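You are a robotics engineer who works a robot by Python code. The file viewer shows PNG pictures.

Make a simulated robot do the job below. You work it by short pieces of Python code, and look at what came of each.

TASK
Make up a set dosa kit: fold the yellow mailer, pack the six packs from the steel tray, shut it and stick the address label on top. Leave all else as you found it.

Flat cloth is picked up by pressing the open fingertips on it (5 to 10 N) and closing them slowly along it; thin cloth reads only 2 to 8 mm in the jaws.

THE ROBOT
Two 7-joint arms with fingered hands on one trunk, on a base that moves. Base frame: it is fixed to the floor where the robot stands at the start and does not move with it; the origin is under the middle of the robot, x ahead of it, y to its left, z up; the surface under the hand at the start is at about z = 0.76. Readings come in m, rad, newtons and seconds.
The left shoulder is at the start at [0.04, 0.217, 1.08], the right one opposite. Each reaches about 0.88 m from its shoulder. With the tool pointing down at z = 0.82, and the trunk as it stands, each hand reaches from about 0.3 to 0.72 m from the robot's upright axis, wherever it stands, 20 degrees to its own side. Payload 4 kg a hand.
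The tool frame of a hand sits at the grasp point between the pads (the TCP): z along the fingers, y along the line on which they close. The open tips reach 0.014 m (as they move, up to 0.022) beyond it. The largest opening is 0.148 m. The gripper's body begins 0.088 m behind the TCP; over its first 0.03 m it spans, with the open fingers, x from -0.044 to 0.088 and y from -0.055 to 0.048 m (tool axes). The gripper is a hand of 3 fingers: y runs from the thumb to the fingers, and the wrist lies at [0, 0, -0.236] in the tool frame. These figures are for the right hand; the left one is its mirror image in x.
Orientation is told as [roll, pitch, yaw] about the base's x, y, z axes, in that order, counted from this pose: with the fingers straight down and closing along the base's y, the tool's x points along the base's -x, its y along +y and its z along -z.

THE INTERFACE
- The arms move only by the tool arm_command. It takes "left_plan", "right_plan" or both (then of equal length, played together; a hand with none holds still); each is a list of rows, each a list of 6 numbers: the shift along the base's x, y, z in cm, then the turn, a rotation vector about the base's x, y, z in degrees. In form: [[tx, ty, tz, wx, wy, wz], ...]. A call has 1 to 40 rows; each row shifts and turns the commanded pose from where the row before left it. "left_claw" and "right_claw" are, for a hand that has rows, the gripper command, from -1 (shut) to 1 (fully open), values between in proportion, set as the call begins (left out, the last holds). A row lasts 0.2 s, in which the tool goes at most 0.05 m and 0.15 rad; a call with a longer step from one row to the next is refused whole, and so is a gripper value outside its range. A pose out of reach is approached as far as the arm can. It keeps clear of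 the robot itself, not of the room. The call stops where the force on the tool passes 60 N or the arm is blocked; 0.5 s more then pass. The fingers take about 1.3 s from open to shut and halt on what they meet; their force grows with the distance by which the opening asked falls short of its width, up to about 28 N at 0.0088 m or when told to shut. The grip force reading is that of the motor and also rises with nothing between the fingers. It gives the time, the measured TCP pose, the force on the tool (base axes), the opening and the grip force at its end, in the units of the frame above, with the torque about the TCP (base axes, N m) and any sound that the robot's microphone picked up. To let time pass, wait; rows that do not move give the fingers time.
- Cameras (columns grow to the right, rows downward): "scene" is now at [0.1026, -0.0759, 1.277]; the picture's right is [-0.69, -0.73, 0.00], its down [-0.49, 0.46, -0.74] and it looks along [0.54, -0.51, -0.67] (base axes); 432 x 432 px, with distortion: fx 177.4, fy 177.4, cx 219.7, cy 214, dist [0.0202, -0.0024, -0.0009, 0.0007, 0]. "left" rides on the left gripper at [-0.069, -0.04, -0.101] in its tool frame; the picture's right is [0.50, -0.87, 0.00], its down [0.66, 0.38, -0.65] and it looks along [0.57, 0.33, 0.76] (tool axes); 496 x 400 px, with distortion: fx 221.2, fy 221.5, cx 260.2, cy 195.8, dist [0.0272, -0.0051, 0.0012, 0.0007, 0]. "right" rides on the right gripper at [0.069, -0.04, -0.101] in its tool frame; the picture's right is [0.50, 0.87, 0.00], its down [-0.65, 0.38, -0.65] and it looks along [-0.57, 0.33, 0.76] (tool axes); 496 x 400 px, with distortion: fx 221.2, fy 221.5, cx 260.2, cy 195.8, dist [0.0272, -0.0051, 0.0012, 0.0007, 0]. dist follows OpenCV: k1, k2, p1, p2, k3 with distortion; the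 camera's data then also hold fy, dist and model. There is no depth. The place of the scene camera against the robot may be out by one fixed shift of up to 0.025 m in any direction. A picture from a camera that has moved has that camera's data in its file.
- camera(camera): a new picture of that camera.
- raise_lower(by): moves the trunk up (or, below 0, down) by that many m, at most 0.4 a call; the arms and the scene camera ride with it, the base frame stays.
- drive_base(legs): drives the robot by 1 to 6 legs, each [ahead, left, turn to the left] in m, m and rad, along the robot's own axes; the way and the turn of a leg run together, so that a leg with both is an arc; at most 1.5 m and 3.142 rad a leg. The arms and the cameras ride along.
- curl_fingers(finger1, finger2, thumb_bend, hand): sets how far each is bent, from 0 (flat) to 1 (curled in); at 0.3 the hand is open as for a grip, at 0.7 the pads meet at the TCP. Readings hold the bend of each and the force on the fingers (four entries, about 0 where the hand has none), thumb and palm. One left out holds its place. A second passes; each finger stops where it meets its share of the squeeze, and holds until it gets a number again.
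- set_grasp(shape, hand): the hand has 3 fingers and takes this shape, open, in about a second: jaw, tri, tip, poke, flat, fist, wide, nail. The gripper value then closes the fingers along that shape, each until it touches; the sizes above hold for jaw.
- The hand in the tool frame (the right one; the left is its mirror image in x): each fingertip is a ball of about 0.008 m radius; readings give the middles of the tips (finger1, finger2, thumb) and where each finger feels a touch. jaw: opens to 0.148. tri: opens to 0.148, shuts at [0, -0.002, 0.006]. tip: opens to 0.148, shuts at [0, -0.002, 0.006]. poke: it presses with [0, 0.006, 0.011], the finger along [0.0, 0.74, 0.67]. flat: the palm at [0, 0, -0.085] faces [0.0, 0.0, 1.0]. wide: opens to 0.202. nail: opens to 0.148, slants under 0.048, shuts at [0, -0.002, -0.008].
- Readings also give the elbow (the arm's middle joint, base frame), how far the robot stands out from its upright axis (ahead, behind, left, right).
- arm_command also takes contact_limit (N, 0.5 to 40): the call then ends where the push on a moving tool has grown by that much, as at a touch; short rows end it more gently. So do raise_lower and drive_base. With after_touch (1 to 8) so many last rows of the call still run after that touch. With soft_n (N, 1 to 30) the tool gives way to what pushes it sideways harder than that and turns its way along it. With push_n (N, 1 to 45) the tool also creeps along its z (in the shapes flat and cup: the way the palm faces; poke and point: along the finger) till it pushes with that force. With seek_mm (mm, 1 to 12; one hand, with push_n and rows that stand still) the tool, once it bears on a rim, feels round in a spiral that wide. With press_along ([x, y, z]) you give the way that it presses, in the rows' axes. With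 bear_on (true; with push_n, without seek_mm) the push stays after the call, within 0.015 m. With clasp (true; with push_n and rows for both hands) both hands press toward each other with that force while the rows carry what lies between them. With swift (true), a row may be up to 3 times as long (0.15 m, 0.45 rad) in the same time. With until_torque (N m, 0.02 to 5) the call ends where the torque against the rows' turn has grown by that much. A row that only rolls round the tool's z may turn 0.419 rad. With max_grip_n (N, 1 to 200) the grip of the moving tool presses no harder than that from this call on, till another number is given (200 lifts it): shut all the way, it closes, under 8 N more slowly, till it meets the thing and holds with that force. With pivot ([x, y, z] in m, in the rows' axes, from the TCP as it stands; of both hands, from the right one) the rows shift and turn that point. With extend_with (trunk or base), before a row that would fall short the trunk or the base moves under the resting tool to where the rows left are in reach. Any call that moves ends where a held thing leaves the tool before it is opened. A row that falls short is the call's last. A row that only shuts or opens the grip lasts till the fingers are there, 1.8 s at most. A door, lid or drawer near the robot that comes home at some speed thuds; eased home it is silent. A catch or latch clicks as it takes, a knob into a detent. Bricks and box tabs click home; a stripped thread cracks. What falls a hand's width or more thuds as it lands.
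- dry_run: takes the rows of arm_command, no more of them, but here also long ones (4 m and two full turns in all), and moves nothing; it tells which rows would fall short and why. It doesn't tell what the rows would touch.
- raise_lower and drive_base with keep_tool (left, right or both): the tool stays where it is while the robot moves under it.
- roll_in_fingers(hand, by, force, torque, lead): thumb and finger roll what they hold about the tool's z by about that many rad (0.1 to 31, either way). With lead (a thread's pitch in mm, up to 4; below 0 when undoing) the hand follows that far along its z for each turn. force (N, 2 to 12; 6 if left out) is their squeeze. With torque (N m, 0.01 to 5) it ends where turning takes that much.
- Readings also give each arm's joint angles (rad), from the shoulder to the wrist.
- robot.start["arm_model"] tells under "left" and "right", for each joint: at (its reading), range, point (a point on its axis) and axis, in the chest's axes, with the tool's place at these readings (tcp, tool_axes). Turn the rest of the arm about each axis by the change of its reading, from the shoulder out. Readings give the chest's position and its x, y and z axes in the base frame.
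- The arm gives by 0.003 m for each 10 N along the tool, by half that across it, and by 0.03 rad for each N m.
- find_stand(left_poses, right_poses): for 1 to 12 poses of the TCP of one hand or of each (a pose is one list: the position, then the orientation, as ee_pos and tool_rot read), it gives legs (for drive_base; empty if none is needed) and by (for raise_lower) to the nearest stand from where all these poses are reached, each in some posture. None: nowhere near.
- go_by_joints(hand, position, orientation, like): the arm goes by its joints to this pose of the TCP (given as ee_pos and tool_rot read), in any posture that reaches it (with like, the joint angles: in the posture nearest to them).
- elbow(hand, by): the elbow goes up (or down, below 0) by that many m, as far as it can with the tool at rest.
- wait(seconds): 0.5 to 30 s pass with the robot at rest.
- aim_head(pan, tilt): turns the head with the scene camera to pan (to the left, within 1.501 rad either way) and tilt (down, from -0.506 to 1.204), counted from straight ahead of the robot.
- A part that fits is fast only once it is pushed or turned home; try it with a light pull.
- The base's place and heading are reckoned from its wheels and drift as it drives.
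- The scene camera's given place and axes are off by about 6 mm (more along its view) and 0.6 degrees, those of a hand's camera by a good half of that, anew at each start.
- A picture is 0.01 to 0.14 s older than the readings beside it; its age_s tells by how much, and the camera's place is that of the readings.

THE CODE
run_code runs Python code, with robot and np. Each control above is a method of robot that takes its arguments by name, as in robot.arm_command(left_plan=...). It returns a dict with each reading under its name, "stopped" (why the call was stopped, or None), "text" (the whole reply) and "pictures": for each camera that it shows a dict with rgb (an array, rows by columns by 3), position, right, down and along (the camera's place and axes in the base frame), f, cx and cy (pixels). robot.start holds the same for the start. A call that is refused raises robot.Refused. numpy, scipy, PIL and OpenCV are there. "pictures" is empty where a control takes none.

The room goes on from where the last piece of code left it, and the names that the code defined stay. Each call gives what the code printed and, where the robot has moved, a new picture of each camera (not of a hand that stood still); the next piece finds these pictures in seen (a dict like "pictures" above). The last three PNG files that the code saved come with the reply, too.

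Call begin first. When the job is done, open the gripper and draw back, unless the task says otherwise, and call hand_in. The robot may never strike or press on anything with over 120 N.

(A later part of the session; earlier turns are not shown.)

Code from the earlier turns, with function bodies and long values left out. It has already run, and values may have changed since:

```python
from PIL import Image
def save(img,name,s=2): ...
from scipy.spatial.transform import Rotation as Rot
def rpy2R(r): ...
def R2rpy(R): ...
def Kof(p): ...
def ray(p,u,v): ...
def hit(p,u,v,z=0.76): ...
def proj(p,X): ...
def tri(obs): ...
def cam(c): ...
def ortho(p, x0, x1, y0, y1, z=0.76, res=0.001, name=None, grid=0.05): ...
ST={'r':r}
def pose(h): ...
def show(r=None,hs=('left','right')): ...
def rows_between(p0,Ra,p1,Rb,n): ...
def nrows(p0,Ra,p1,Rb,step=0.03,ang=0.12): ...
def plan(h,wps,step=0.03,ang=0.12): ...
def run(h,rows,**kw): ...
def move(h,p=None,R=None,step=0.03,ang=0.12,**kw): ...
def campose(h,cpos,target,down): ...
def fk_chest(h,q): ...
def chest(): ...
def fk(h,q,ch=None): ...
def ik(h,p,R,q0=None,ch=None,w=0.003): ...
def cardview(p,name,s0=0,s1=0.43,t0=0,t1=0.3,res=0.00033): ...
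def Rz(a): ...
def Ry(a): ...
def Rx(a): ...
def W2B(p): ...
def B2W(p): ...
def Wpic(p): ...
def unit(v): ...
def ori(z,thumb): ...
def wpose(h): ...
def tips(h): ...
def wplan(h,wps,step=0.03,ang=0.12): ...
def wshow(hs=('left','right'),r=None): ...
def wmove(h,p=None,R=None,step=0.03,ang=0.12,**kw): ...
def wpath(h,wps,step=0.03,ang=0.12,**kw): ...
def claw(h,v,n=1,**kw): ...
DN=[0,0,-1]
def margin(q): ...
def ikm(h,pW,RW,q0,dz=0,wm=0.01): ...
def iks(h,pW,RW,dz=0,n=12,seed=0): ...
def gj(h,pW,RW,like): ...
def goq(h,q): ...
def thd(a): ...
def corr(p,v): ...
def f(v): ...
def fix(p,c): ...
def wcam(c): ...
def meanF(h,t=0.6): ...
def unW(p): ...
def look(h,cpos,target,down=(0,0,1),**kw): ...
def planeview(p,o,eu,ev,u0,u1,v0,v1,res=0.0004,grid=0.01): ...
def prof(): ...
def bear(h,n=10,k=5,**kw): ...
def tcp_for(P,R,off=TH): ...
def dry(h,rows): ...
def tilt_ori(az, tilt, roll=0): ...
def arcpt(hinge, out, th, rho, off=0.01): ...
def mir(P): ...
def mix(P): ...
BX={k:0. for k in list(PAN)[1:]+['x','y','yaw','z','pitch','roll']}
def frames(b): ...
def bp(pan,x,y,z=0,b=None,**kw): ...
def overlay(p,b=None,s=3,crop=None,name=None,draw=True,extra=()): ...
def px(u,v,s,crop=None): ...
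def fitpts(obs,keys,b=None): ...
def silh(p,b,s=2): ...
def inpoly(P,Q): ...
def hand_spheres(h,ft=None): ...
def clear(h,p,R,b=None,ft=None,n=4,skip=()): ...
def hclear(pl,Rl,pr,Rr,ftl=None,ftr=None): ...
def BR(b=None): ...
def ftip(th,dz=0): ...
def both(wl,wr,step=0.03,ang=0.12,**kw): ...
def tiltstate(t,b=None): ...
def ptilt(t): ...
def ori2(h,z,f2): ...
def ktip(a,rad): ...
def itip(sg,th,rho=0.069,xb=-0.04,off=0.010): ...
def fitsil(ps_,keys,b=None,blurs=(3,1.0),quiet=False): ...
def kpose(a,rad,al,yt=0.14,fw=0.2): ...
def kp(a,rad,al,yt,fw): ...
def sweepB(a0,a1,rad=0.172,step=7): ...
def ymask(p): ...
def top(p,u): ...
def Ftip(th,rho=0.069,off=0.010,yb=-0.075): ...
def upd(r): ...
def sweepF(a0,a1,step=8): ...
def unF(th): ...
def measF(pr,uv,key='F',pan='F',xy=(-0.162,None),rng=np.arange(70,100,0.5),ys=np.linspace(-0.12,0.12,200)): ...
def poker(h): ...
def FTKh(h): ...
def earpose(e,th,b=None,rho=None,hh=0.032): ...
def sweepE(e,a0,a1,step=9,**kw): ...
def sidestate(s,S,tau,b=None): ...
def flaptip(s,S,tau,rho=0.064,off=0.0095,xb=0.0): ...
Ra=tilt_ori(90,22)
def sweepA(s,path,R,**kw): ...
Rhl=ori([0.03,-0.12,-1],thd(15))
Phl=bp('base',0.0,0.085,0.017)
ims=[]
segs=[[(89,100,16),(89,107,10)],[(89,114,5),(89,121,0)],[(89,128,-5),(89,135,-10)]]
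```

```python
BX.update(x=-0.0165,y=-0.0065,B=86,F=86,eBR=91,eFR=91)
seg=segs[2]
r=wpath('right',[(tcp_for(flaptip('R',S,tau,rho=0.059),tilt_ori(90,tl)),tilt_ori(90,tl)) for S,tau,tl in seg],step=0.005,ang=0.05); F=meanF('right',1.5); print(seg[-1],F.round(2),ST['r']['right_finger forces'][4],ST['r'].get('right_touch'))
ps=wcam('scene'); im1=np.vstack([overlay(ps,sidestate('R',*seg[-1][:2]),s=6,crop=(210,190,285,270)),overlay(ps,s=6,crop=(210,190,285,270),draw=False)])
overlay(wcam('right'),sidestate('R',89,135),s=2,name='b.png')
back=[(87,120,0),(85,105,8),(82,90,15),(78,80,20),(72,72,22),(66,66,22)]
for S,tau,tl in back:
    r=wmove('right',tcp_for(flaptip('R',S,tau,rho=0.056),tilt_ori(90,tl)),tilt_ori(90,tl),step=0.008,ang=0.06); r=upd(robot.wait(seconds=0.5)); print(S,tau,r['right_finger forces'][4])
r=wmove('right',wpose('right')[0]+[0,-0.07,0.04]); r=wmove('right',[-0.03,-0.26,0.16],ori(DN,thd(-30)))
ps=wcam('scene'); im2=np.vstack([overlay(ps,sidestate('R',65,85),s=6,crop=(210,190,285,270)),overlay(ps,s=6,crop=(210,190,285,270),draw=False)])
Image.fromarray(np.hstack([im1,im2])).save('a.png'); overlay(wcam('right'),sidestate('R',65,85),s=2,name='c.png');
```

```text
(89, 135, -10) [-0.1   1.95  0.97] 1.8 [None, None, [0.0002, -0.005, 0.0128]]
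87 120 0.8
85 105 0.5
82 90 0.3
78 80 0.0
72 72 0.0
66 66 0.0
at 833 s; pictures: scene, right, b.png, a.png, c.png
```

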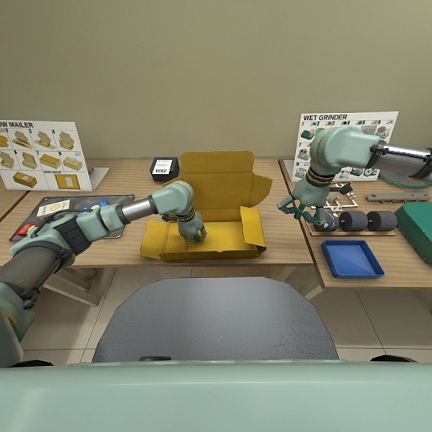

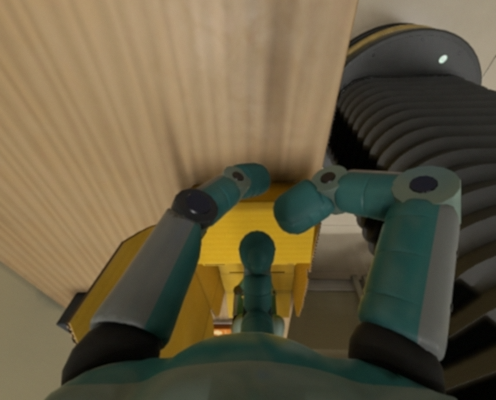

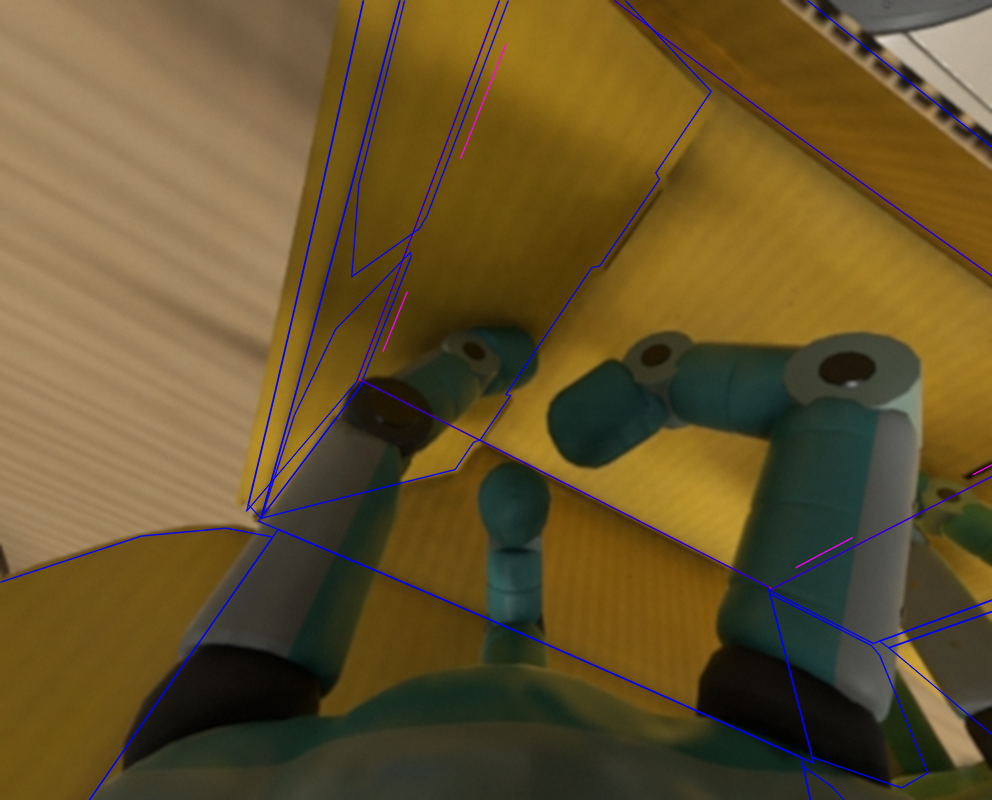

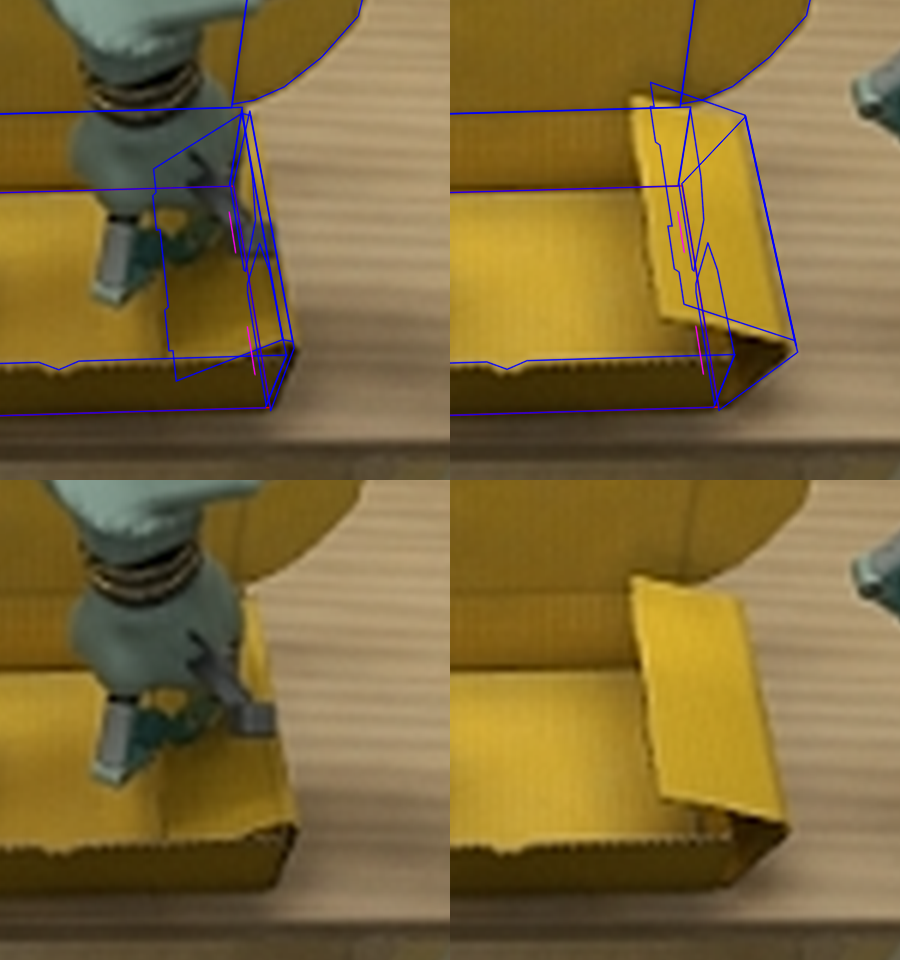

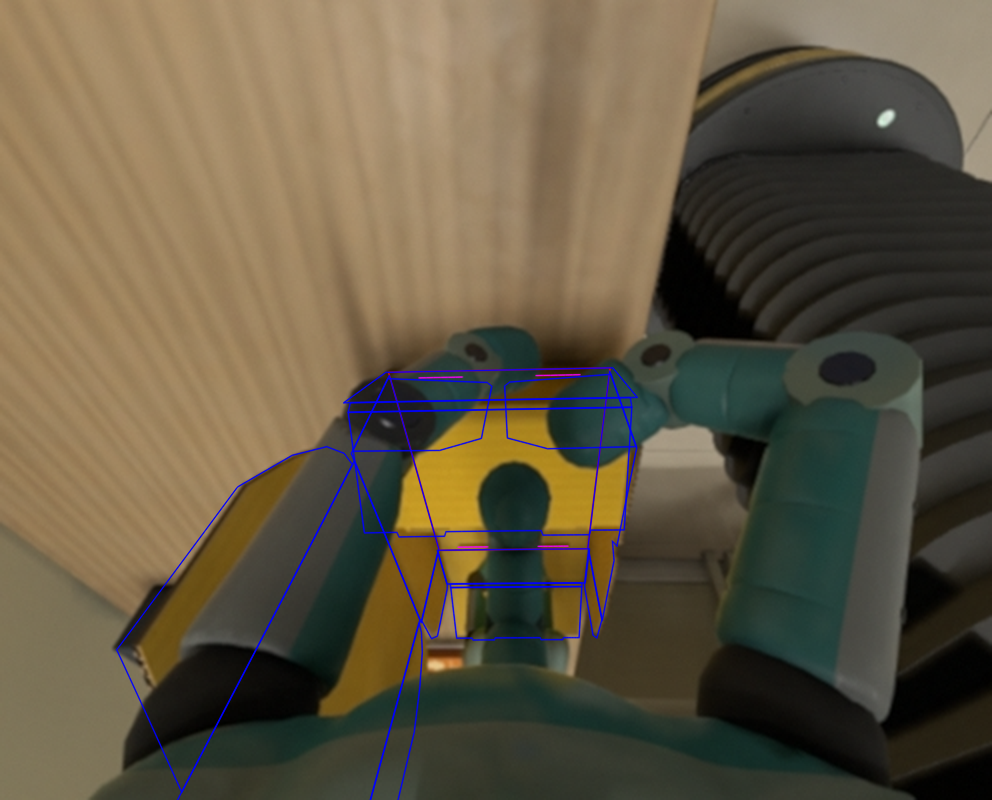

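```python
BX.update(F=83,B=85); BX.update(sidestate('R',68,93))
def jawft(h,r_):
    sx=1 if h=='right' else -1
    return np.array([[0.866*sx*r_,0.5*r_,0.006],[-0.866*sx*r_,0.5*r_,0.006],[0,-r_,0.006]])
def r2c(r_): return float(np.clip((r_-0.0448)/0.0367,-1,1))
def jawpose(s,S,tau,hO,rho,xb=-0.003,sq=0.0):
    sg=1 if s=='L' else -1; h='left' if sg>0 else 'right'; b=sidestate(s,S,tau)
    O=bp('S'+s,xb,sg*(0.128+hO),-0.0093,b); P=bp('I'+s,xb,sg*(0.2135+rho),-0.0093,b)
    u_=unit(P-O); r_=np.linalg.norm(P-O)/1.5; ex=BR()@[1,0,0]; z=np.cross(ex,u_); z=z if z[2]<0 else -z
    R=ori2(h,z,u_); return O+u_*r_/2-0.006*z,R,r_-sq,b
STG=[(70,97,0.06,0.048),(76,99,0.059,0.048),(83,101,0.057,0.048),(90,105,0.056,0.048),(90,113,0.055,0.048),(90,121,0.053,0.047),(90,129,0.051,0.047),(90,137,0.049,0.046),(90,145,0.047,0.046),(90,153,0.044,0.045),(90,160,0.041,0.045),(90,167,0.039,0.045),(90,174,0.037,0.045),(90,180,0.036,0.045)]
for st in STG:
    p_,R_,r_,b=jawpose('R',*st); ft=jawft('right',r_)
    print(st[:2],p_.round(3),'tilt',round(np.degrees(np.arctan2(R_[1,2],-R_[2,2]))),'r',round(r_,4),clear('right',p_,R_,b,ft,n=8,skip=('eFR','eBR')),hclear(*wpose('left'),p_,R_,None,ft)[0])
```

```text
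(70, 97) [-0.015 -0.151  0.074] tilt 43 r 0.0456 f1T-SR:0 f2T-IR:0 thT-SR:0 f1m-SR:4 thm-SR:4 f2m-IR:7 f1m-sR:8 thm-sR:8 145
(76, 99) [-0.015 -0.143  0.074] tilt 36 r 0.0455 f1T-SR:0 f2T-IR:0 thT-SR:0 f1m-SR:4 thm-SR:4 f2m-IR:7 f1m-sR:9 thm-sR:9 134
(83, 101) [-0.016 -0.134  0.073] tilt 29 r 0.0456 f1T-SR:0 f2T-IR:0 thT-SR:0 f1m-SR:4 thm-SR:4 f2m-IR:7 f1m-sR:10 thm-sR:10 121
(90, 105) [-0.016 -0.125  0.07 ] tilt 20 r 0.045 f1T-SR:0 f2T-IR:0 thT-SR:0 f1m-SR:3 thm-SR:3 f2m-IR:7 f1m-sR:10 thm-sR:10 109
(90, 113) [-0.016 -0.125  0.068] tilt 16 r 0.0433 f1T-SR:0 f2T-IR:0 thT-SR:0 f1m-SR:3 thm-SR:3 f2m-IR:7 f1m-sR:9 thm-sR:9 106
(90, 121) [-0.016 -0.125  0.064] tilt 12 r 0.0409 f1T-SR:0 f2T-IR:0 thT-SR:0 f1m-SR:3 thm-SR:3 f2m-IR:7 f1m-sR:9 thm-sR:9 104
(90, 129) [-0.016 -0.126  0.061] tilt 8 r 0.0388 f1T-SR:0 f2T-IR:0 thT-SR:0 f1m-SR:2 thm-SR:2 f2m-IR:7 f1m-sR:9 thm-sR:9 102
(90, 137) [-0.016 -0.127  0.058] tilt 5 r 0.0358 f1T-SR:0 f2T-IR:0 thT-SR:0 f1m-SR:2 thm-SR:2 f2m-IR:7 f1m-sR:9 thm-sR:9 101
(90, 145) [-0.016 -0.128  0.055] tilt 2 r 0.033 f1T-SR:0 f2T-IR:0 thT-SR:0 f1m-SR:1 thm-SR:1 f2m-IR:7 f1m-sR:8 thm-sR:8 99
(90, 153) [-0.016 -0.129  0.051] tilt 1 r 0.0296 f1T-SR:0 f2T-IR:0 thT-SR:0 f1m-SR:1 thm-SR:1 f2m-IR:6 f1m-sR:9 thm-sR:9 101
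(90, 160) [-0.016 -0.131  0.048] tilt 0 r 0.0266 f1T-SR:0 f2T-IR:0 thT-SR:0 f1m-SR:1 thm-SR:1 f2m-IR:6 f1m-sR:10 thm-sR:10 103
(90, 167) [-0.016 -0.132  0.046] tilt -2 r 0.0233 f1T-SR:0 f2T-IR:0 thT-SR:0 f1m-SR:1 thm-SR:1 f2m-IR:5 f1m-sR:10 thm-sR:10 104
(90, 174) [-0.016 -0.134  0.044] tilt -3 r 0.0199 f1T-SR:0 f2T-IR:0 thT-SR:0 f1m-SR:1 thm-SR:1 f2m-IR:5 f1T-IR:11 f1m-IR:11 107
(90, 180) [-0.016 -0.135  0.042] tilt -5 r 0.0168 f1T-SR:0 f2T-IR:0 thT-SR:0 f1m-SR:1 thm-SR:1 f2m-IR:5 f1T-IR:7 f2T-SR:7 106
at 833 s; pictures: none, as the robot has not moved
```

```python
r=upd(robot.set_grasp(hand='right',shape='jaw'))
p_,R_,r_,b=jawpose('R',*STG[0])
r=claw('right',r2c(r_+0.006),5,max_grip_n=15)
rows=wplan('right',[(p_-R_[:,2]*0.07+[0,0,0.02],R_),(p_-R_[:,2]*0.015+[0,0,0.002],R_)],step=0.02)
def jawstep(s,st,sq=0.0,pr_=True):
    h='left' if s=='L' else 'right'; p_,R_,r_,b=jawpose(s,*st,sq=sq)
    r=wmove(h,p_,R_,step=0.006,ang=0.07,**{h+'_claw':r2c(r_)}); F=meanF(h,0.5)
    if pr_: print(st[:2],'F',F.round(1),'ff',ST['r'][h+'_finger forces'][:5],'r',round(-ST['r'][h+'_fingertips'][2][1],4),round(r_,4))
    return b
def snap(b,crop=(210,190,285,270),s=6):
    ps=wcam('scene'); return np.vstack([overlay(ps,b,s=s,crop=crop),overlay(ps,s=s,crop=crop,draw=False)])
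if dry('right',rows):
    r=run('right',rows); ims=[snap(BX)]
    for i,st in enumerate(STG[:10]):
        b=jawstep('R',st)
        if i in(3,9): ims.append(snap(b))
    Image.fromarray(np.hstack(ims)).save('a.png'); overlay(wcam('right'),b,s=2,name='b.png'); overlay(wcam('left'),b,s=2.5,name='c.png');
```

```text
11 every row is in reach
(70, 97) F [-0.2  0.2  0.6] ff [0.0, 0.3, 0.0, 0.0, 0.0] r 0.0461 0.0456
(76, 99) F [-0.1  0.2  0.6] ff [0.0, 0.5, 0.0, 0.0, 0.0] r 0.0461 0.0455
(83, 101) F [-0.2 -0.7 -0.1] ff [0.2, 0.2, 0.0, 0.1, 0.3] r 0.0461 0.0456
(90, 105) F [-0.6 -2.2  1.1] ff [0.5, 0.5, 0.1, 0.0, 1.5] r 0.0456 0.045
(90, 113) F [ 0.4 -1.5  1.3] ff [0.5, 1.0, 0.1, 0.1, 1.4] r 0.0428 0.0433
(90, 121) F [ 0.1 -1.8  1.8] ff [0.7, 0.8, 0.0, 0.0, 1.2] r 0.0415 0.0409
(90, 129) F [-0.3 -1.9  3. ] ff [1.2, 1.5, 0.0, 0.1, 2.5] r 0.038 0.0388
(90, 137) F [ 0.5 -1.4  2.3] ff [0.7, 1.7, 0.0, 0.0, 1.8] r 0.0334 0.0358
(90, 145) F [ 1.7 -3.5  2.9] ff [1.9, 2.1, 0.0, 0.0, 3.6] r 0.033 0.033
(90, 153) F [ 0.9 -6.8  2.5] ff [1.5, 2.0, 0.1, 0.0, 5.1] r 0.0277 0.0296
at 855 s; pictures: scene, right, a.png, b.png, c.png
```

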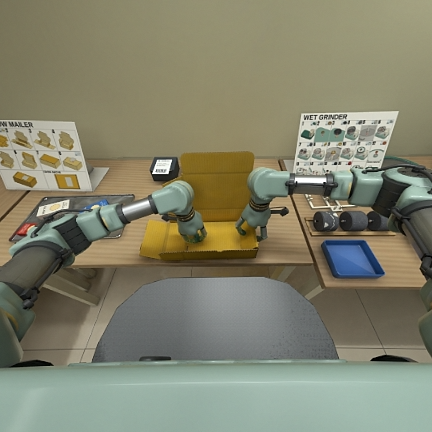

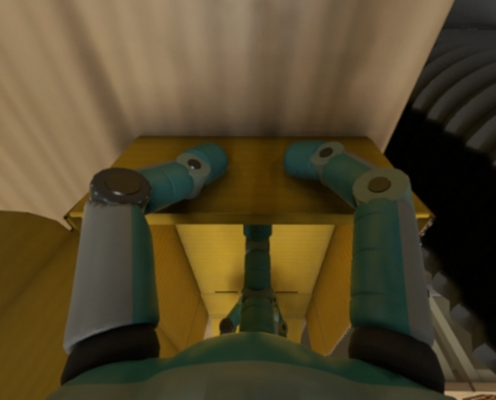

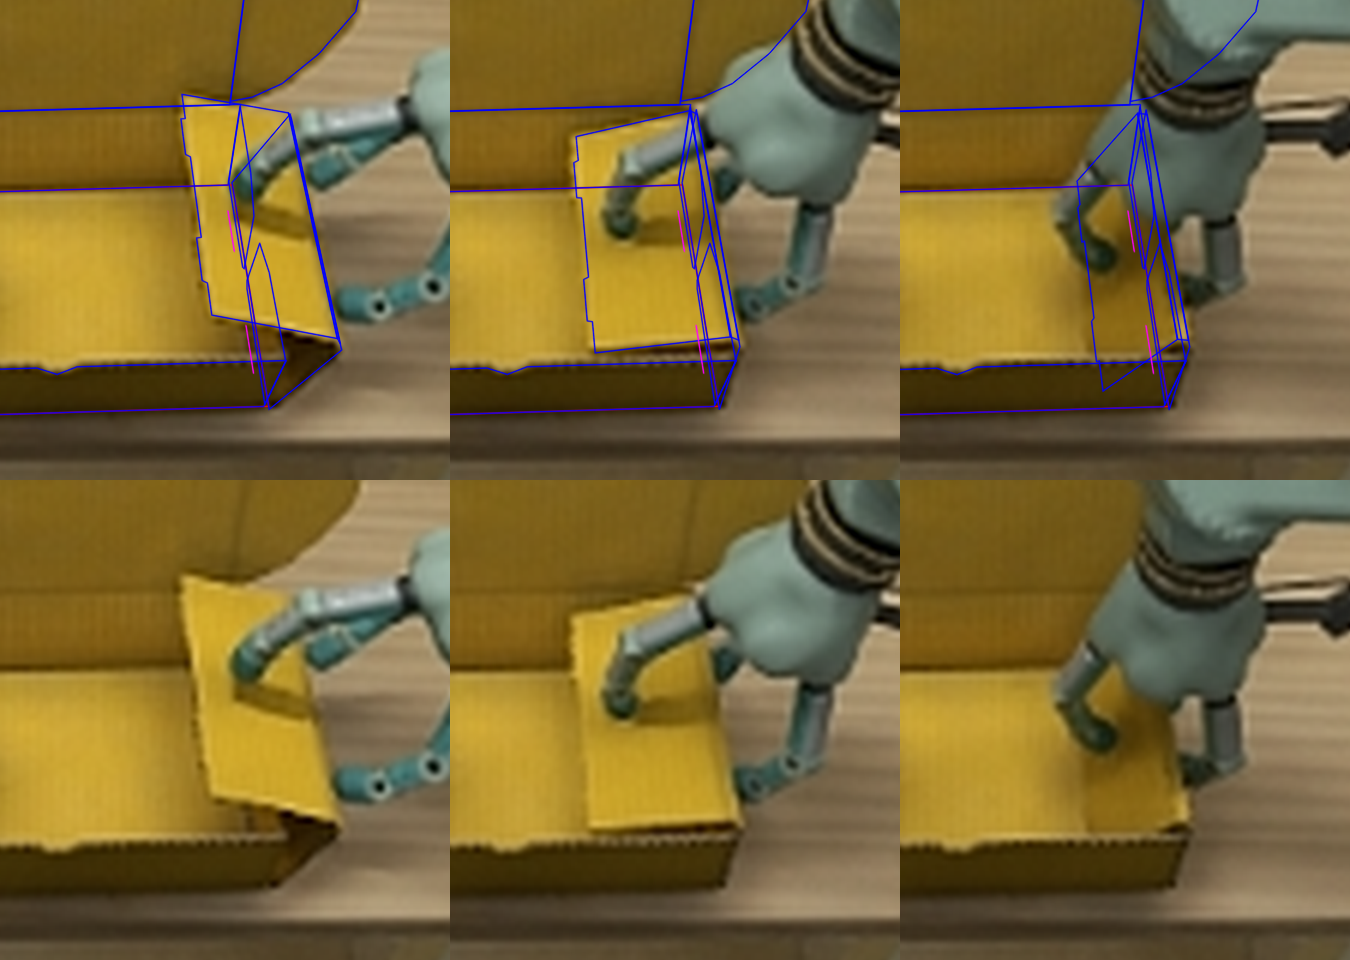

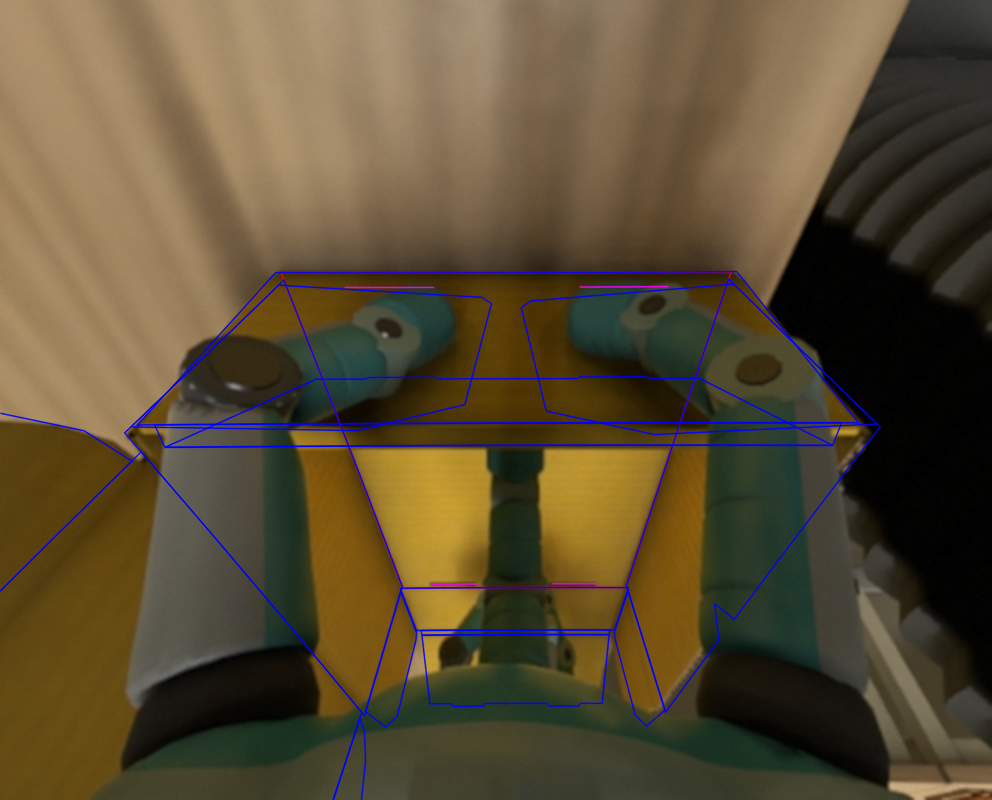

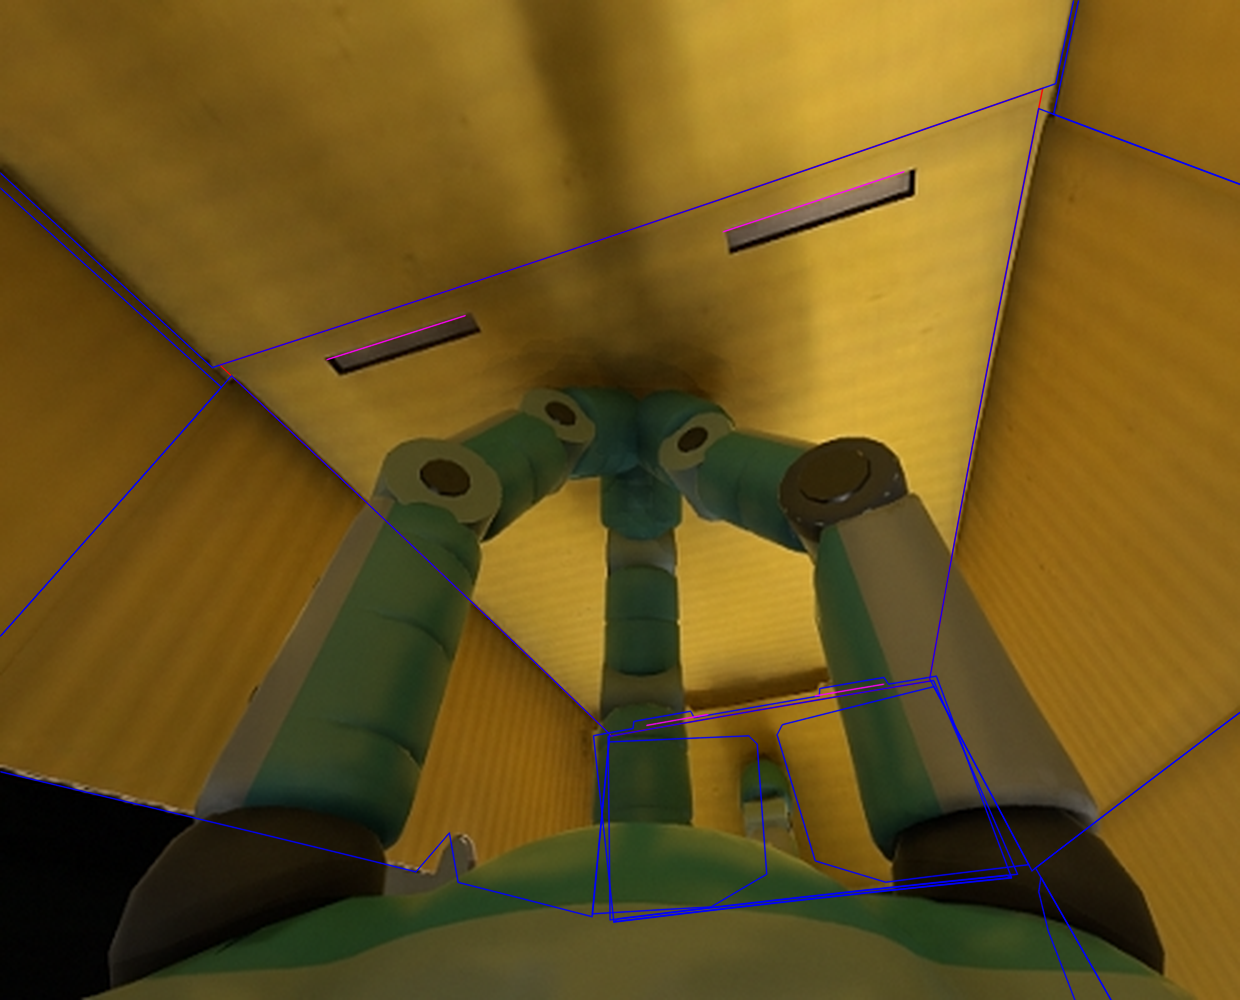

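```python
BX['y']-=0.001
ims=[]
for i,st in enumerate(STG[10:]):
    b=jawstep('R',st); ims.append(overlay(wcam('left'),b,s=5,crop=(230,250,380,340),draw=False))
wshow()
Image.fromarray(np.vstack([np.hstack(ims[:2]),np.hstack(ims[2:])])).save('a.png')
```

```text
(90, 160) F [-0.1 -3.6  5. ] ff [0.8, 1.9, 0.0, 0.0, 3.8] r 0.024 0.0266
(90, 167) F [ 1.4 -1.5  4.1] ff [4.9, 10.4, 0.1, 0.0, 6.9] r 0.0197 0.0233
(90, 174) F [2.6 0.2 8.3] ff [6.4, 17.7, 0.0, 0.1, 9.9] r 0.0188 0.0199
(90, 180) F [ 0.8  2.  12.9] ff [6.4, 22.4, 0.0, 0.0, 11.0] r 0.0188 0.0168
left W [-20.5  77.8  17. ] z [ 0.04 -0.13 -0.99] th [0.97 0.26 0.  ] F [-4.3  3.8 23.7] w 0.0002 ff [0.0, 0.1, 0.0, 0.0, 0.0] q [0.99, 0.47, -1.31, 1.74, 1.64, -1.81, -1.14]
right W [ -16.3 -133.7   45.1] z [ 0.   -0.07 -1.  ] th [ 0.88 -0.47  0.04] F [ 1.3  2.1 12.8] w 0.0307 ff [6.4, 22.4, 0.0, 0.0, 11.0] q [1.34, 0.5, -1.74, 1.76, 1.81, -1.69, -0.82]
   left_mean force : [-3.08, 3.39, 23.1]
   left_still pressing with : 24
   right_mean force : [1.19, 1.79, 12.92]
   right_touch : [[0.0082, 0.0061, 0.0009], [-0.0148, 0.0108, 0.0067], [-0.0047, -0.0163, 0.0035]]
at 861 s; pictures: scene, right, a.png
```

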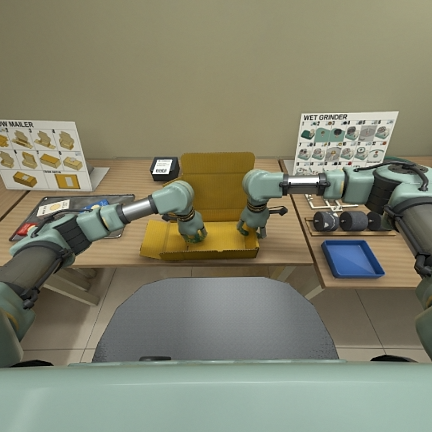

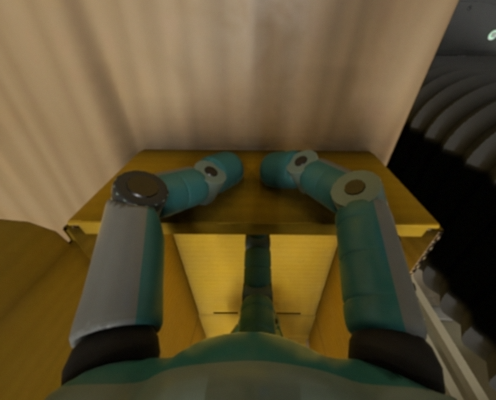

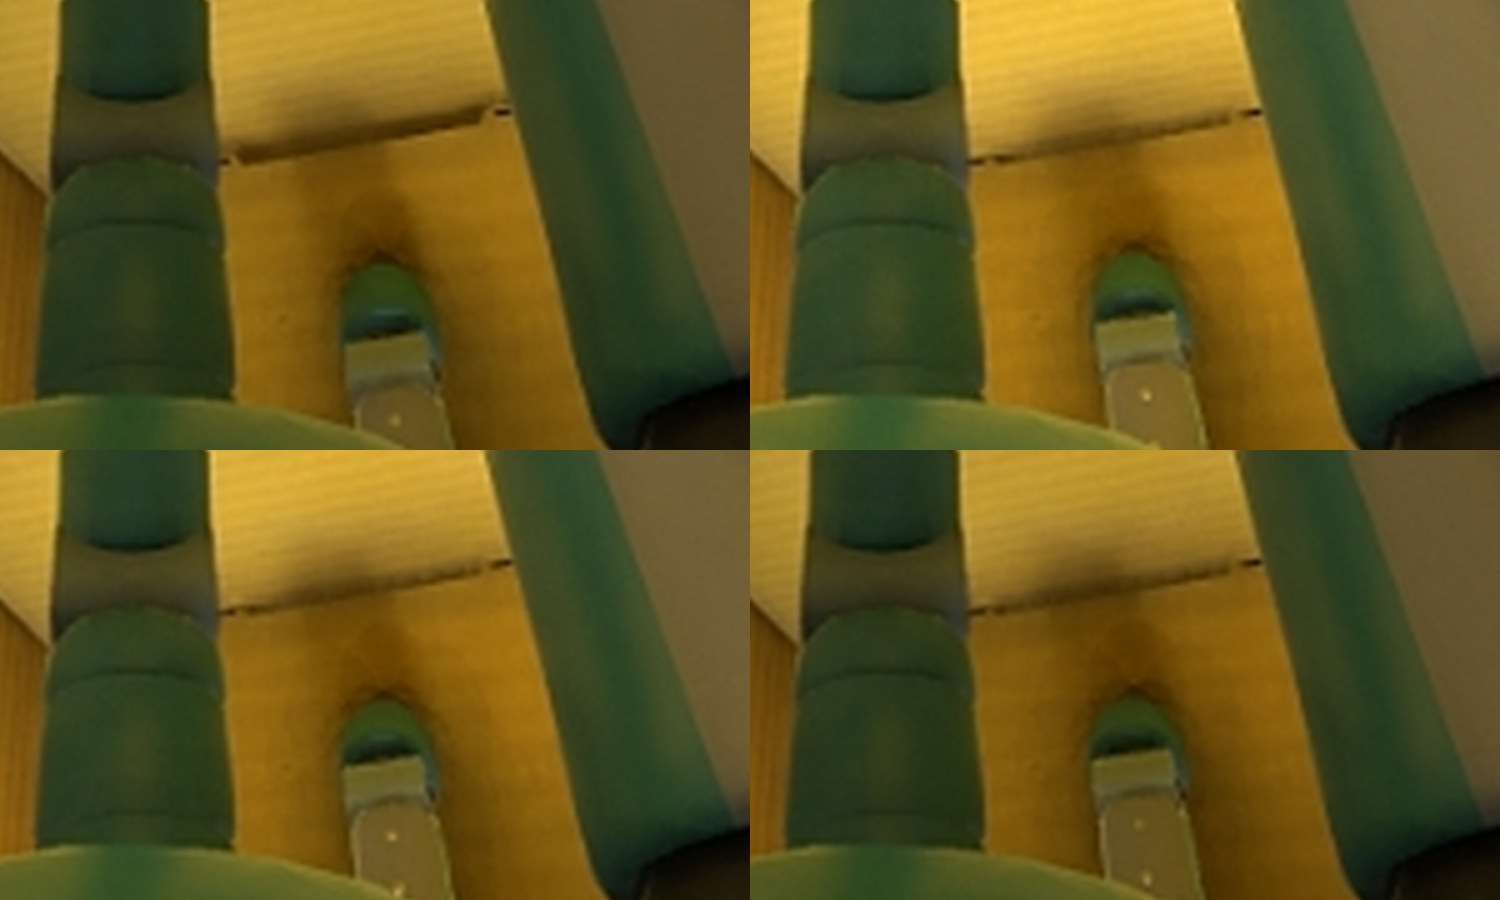

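```python
KNOWN=set(robot.start.keys())
def upd(r):
    ST['r']=r
    for k in r:
        if k in KNOWN or 'mean force' in k or '_touch' in k or 'joints allow' in k or 'still pressing' in k or k.startswith('stopped'): continue
        print('  !!',k,':',r[k])
    if r.get('stopped'): print('  !! STOP',r['stopped'][:110])
    return r
print(ST['r']['right_fingertips'])
for i in range(3):
    r=run('right',[[0,0,0.15,0,0,0]]); F=meanF('right'); print(F.round(1),ST['r']['right_finger forces'][:5],ST['r']['right_fingertips'][1])
overlay(wcam('left'),b,s=5,crop=(230,250,380,340),draw=False,name='a.png'); print(r['text'][-600:])
```

```text
[[0.0125, 0.0032, 0.0019], [-0.0203, 0.0109, 0.004], [0.0004, -0.0188, 0.004]]
[ 1.4  2.5 10. ] [6.4, 21.8, 0.0, 0.0, 10.2] [-0.0203, 0.0109, 0.004]
[2.1 3.2 8.1] [6.1, 20.9, 0.1, 0.0, 9.3] [-0.0203, 0.0109, 0.004]
[2.4 3.7 5.8] [5.9, 19.9, 0.0, 0.1, 8.5] [-0.0203, 0.0109, 0.004]
04], [0.0004, -0.0188, 0.004]]
right_touch: [[0.0083, 0.0058, 0.0014], [-0.0163, 0.0097, 0.0083], [-0.0056, -0.0159, 0.0041]]
right_joint angles: [1.346, 0.504, -1.738, 1.759, 1.81, -1.691, -0.82]
right_elbow: [0.2158, -0.8921, 1.1121]
right joints allow a turn about the tool's z of: [4.014, -2.269]
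trunk travel left (down, up): [-0.364, 0.141]
robot x, y, heading: [-0.0712, -0.4611, -0.185]
stands out: [0.528, 0.276, 0.427, 0.433]
chest position: [-0.0715, -0.4629, 1.1921]
chest axes: [[0.9824, -0.1867, -0.0015], [0.1867, 0.9824, -0.0006], [0.0016, 0.0003, 1.0]]
head pan, tilt: [0.002, 0.899]
at 864 s; pictures: scene, a.png
```

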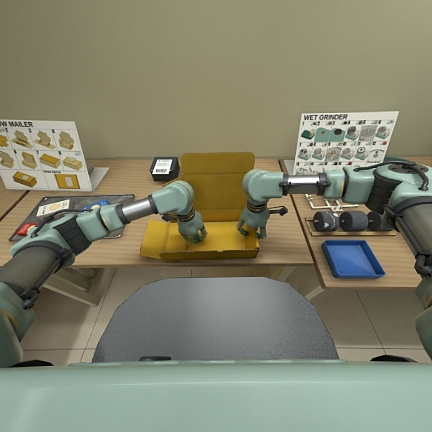

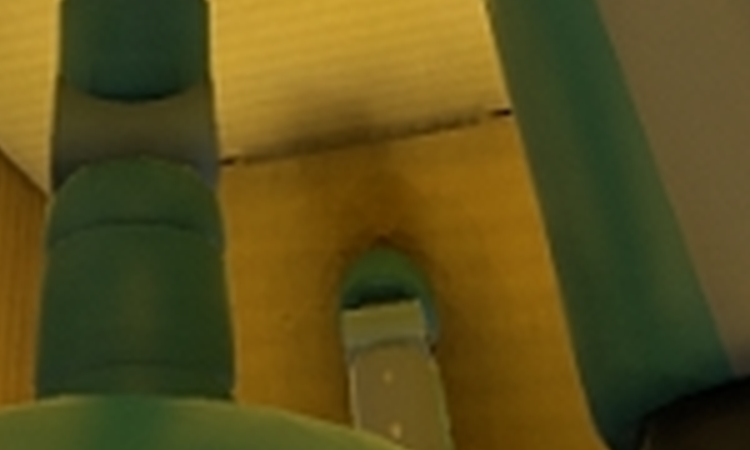

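```python
pr=wcam('right'); pl=wcam('left'); BX['y']+=0.001
print(B2W(W2B(hit(pl,*px(350,140,5,(230,250)),z=0.002))), 'wall at', bp('base',0,-0.122))
ims=[]
for s1,s2 in((85,85),(115,55)):
    b=dict(BX,SR=90,sR=s1,IR=s2,F=86,B=86); ims.append(overlay(pr,b,s=3.4,crop=(50,135,460,275)))
ims.append(overlay(pr,b,s=3.4,crop=(50,135,460,275),draw=False))
Image.fromarray(np.vstack(ims)).save('a.png')
overlay(wcam('scene'),s=14,crop=(225,215,285,268),draw=False,name='b.png');
```

```text
[-0.01753856 -0.11025746  0.002     ] wall at [-0.01291012 -0.12844717  0.001     ]
at 864 s; pictures: a.png, b.png
```

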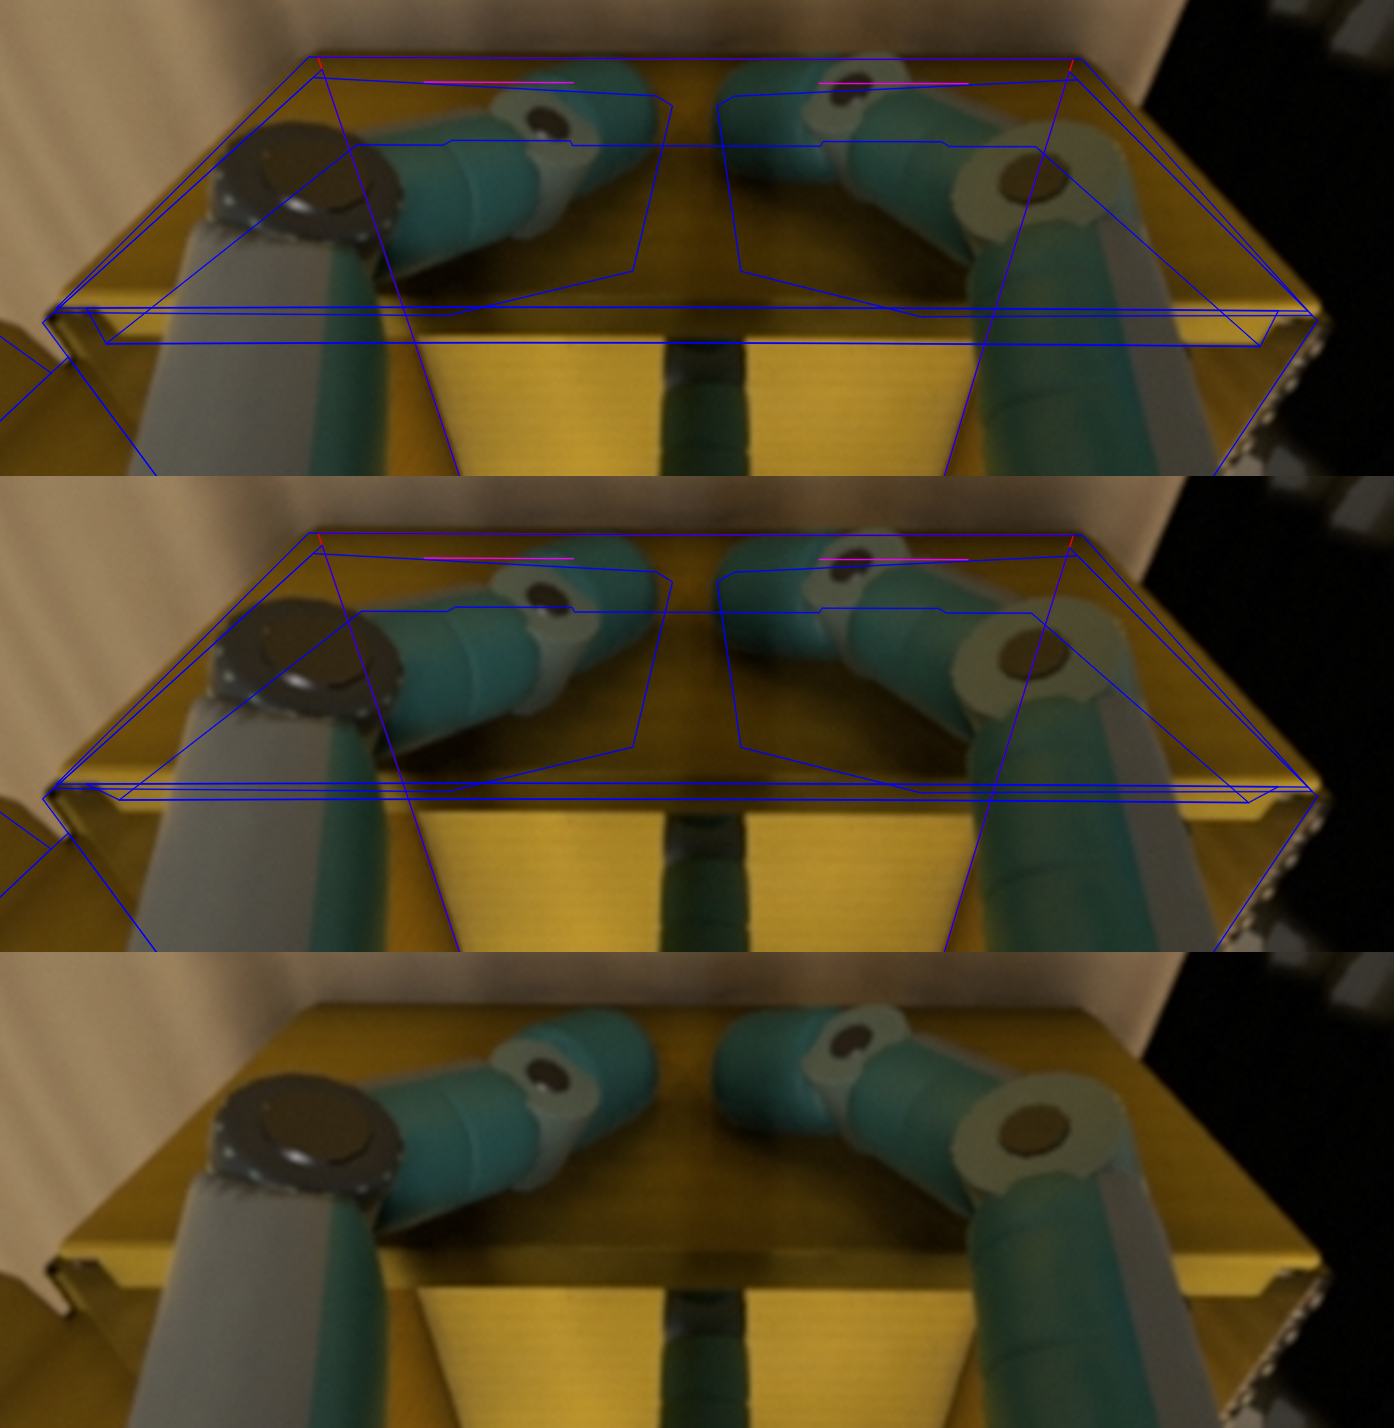

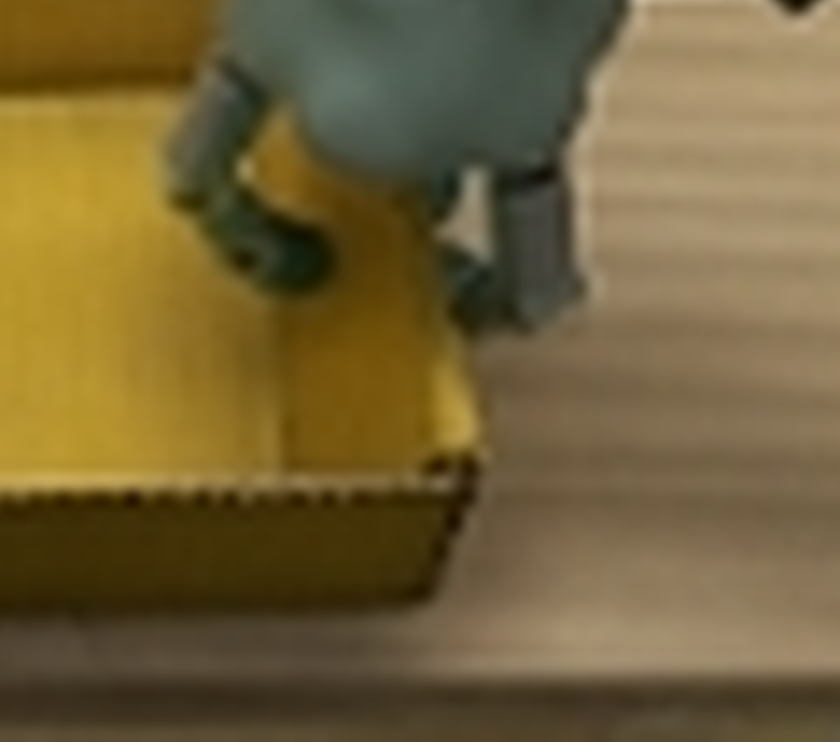

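```python
def rot_about(h,Pw,deg,axis=None,dp=(0,0,0),**kw):
    axis=BR()@[1,0,0] if axis is None else np.array(axis,float)
    p,R=wpose(h); Q=Rot.from_rotvec(axis*np.radians(deg)).as_matrix(); return wmove(h,Pw+Q@(p-Pw)+dp,Q@R,**kw)
ims=[]
for i in range(4):
    t=tips('right'); r=rot_about('right',(t[0]+t[2])/2,3.5,dp=(0,0,0.001),step=0.002,ang=0.02)
    F=meanF('right'); t=tips('right'); print(F.round(1),ST['r']['right_finger forces'][:5],'gap',round(1000*(t[1][1]-(t[0][1]+t[2][1])/2),1),(t[:,2]*1000).round(1))
    ims.append(overlay(wcam('left'),b,s=5,crop=(230,250,380,340),draw=False))
Image.fromarray(np.vstack([np.hstack(ims[:2]),np.hstack(ims[2:])])).save('a.png')
```

```text
[1.6 2.7 1. ] [5.0, 15.6, 0.0, 0.1, 7.4] gap 31.4 [45.  41.4 42.2]
[ 1.9  2.  -0. ] [4.5, 12.6, 0.1, 0.0, 6.8] gap 33.1 [46.1 43.4 44.2]
[ 0.8  1.8 -0.1] [4.5, 11.6, 0.0, 0.0, 6.1] gap 32.8 [44.8 44.3 43.1]
[ 2.   0.2 -0.2] [5.6, 10.6, 0.0, 0.0, 6.3] gap 31.4 [46.1 45.5 43. ]
at 871 s; pictures: scene, right, a.png
```

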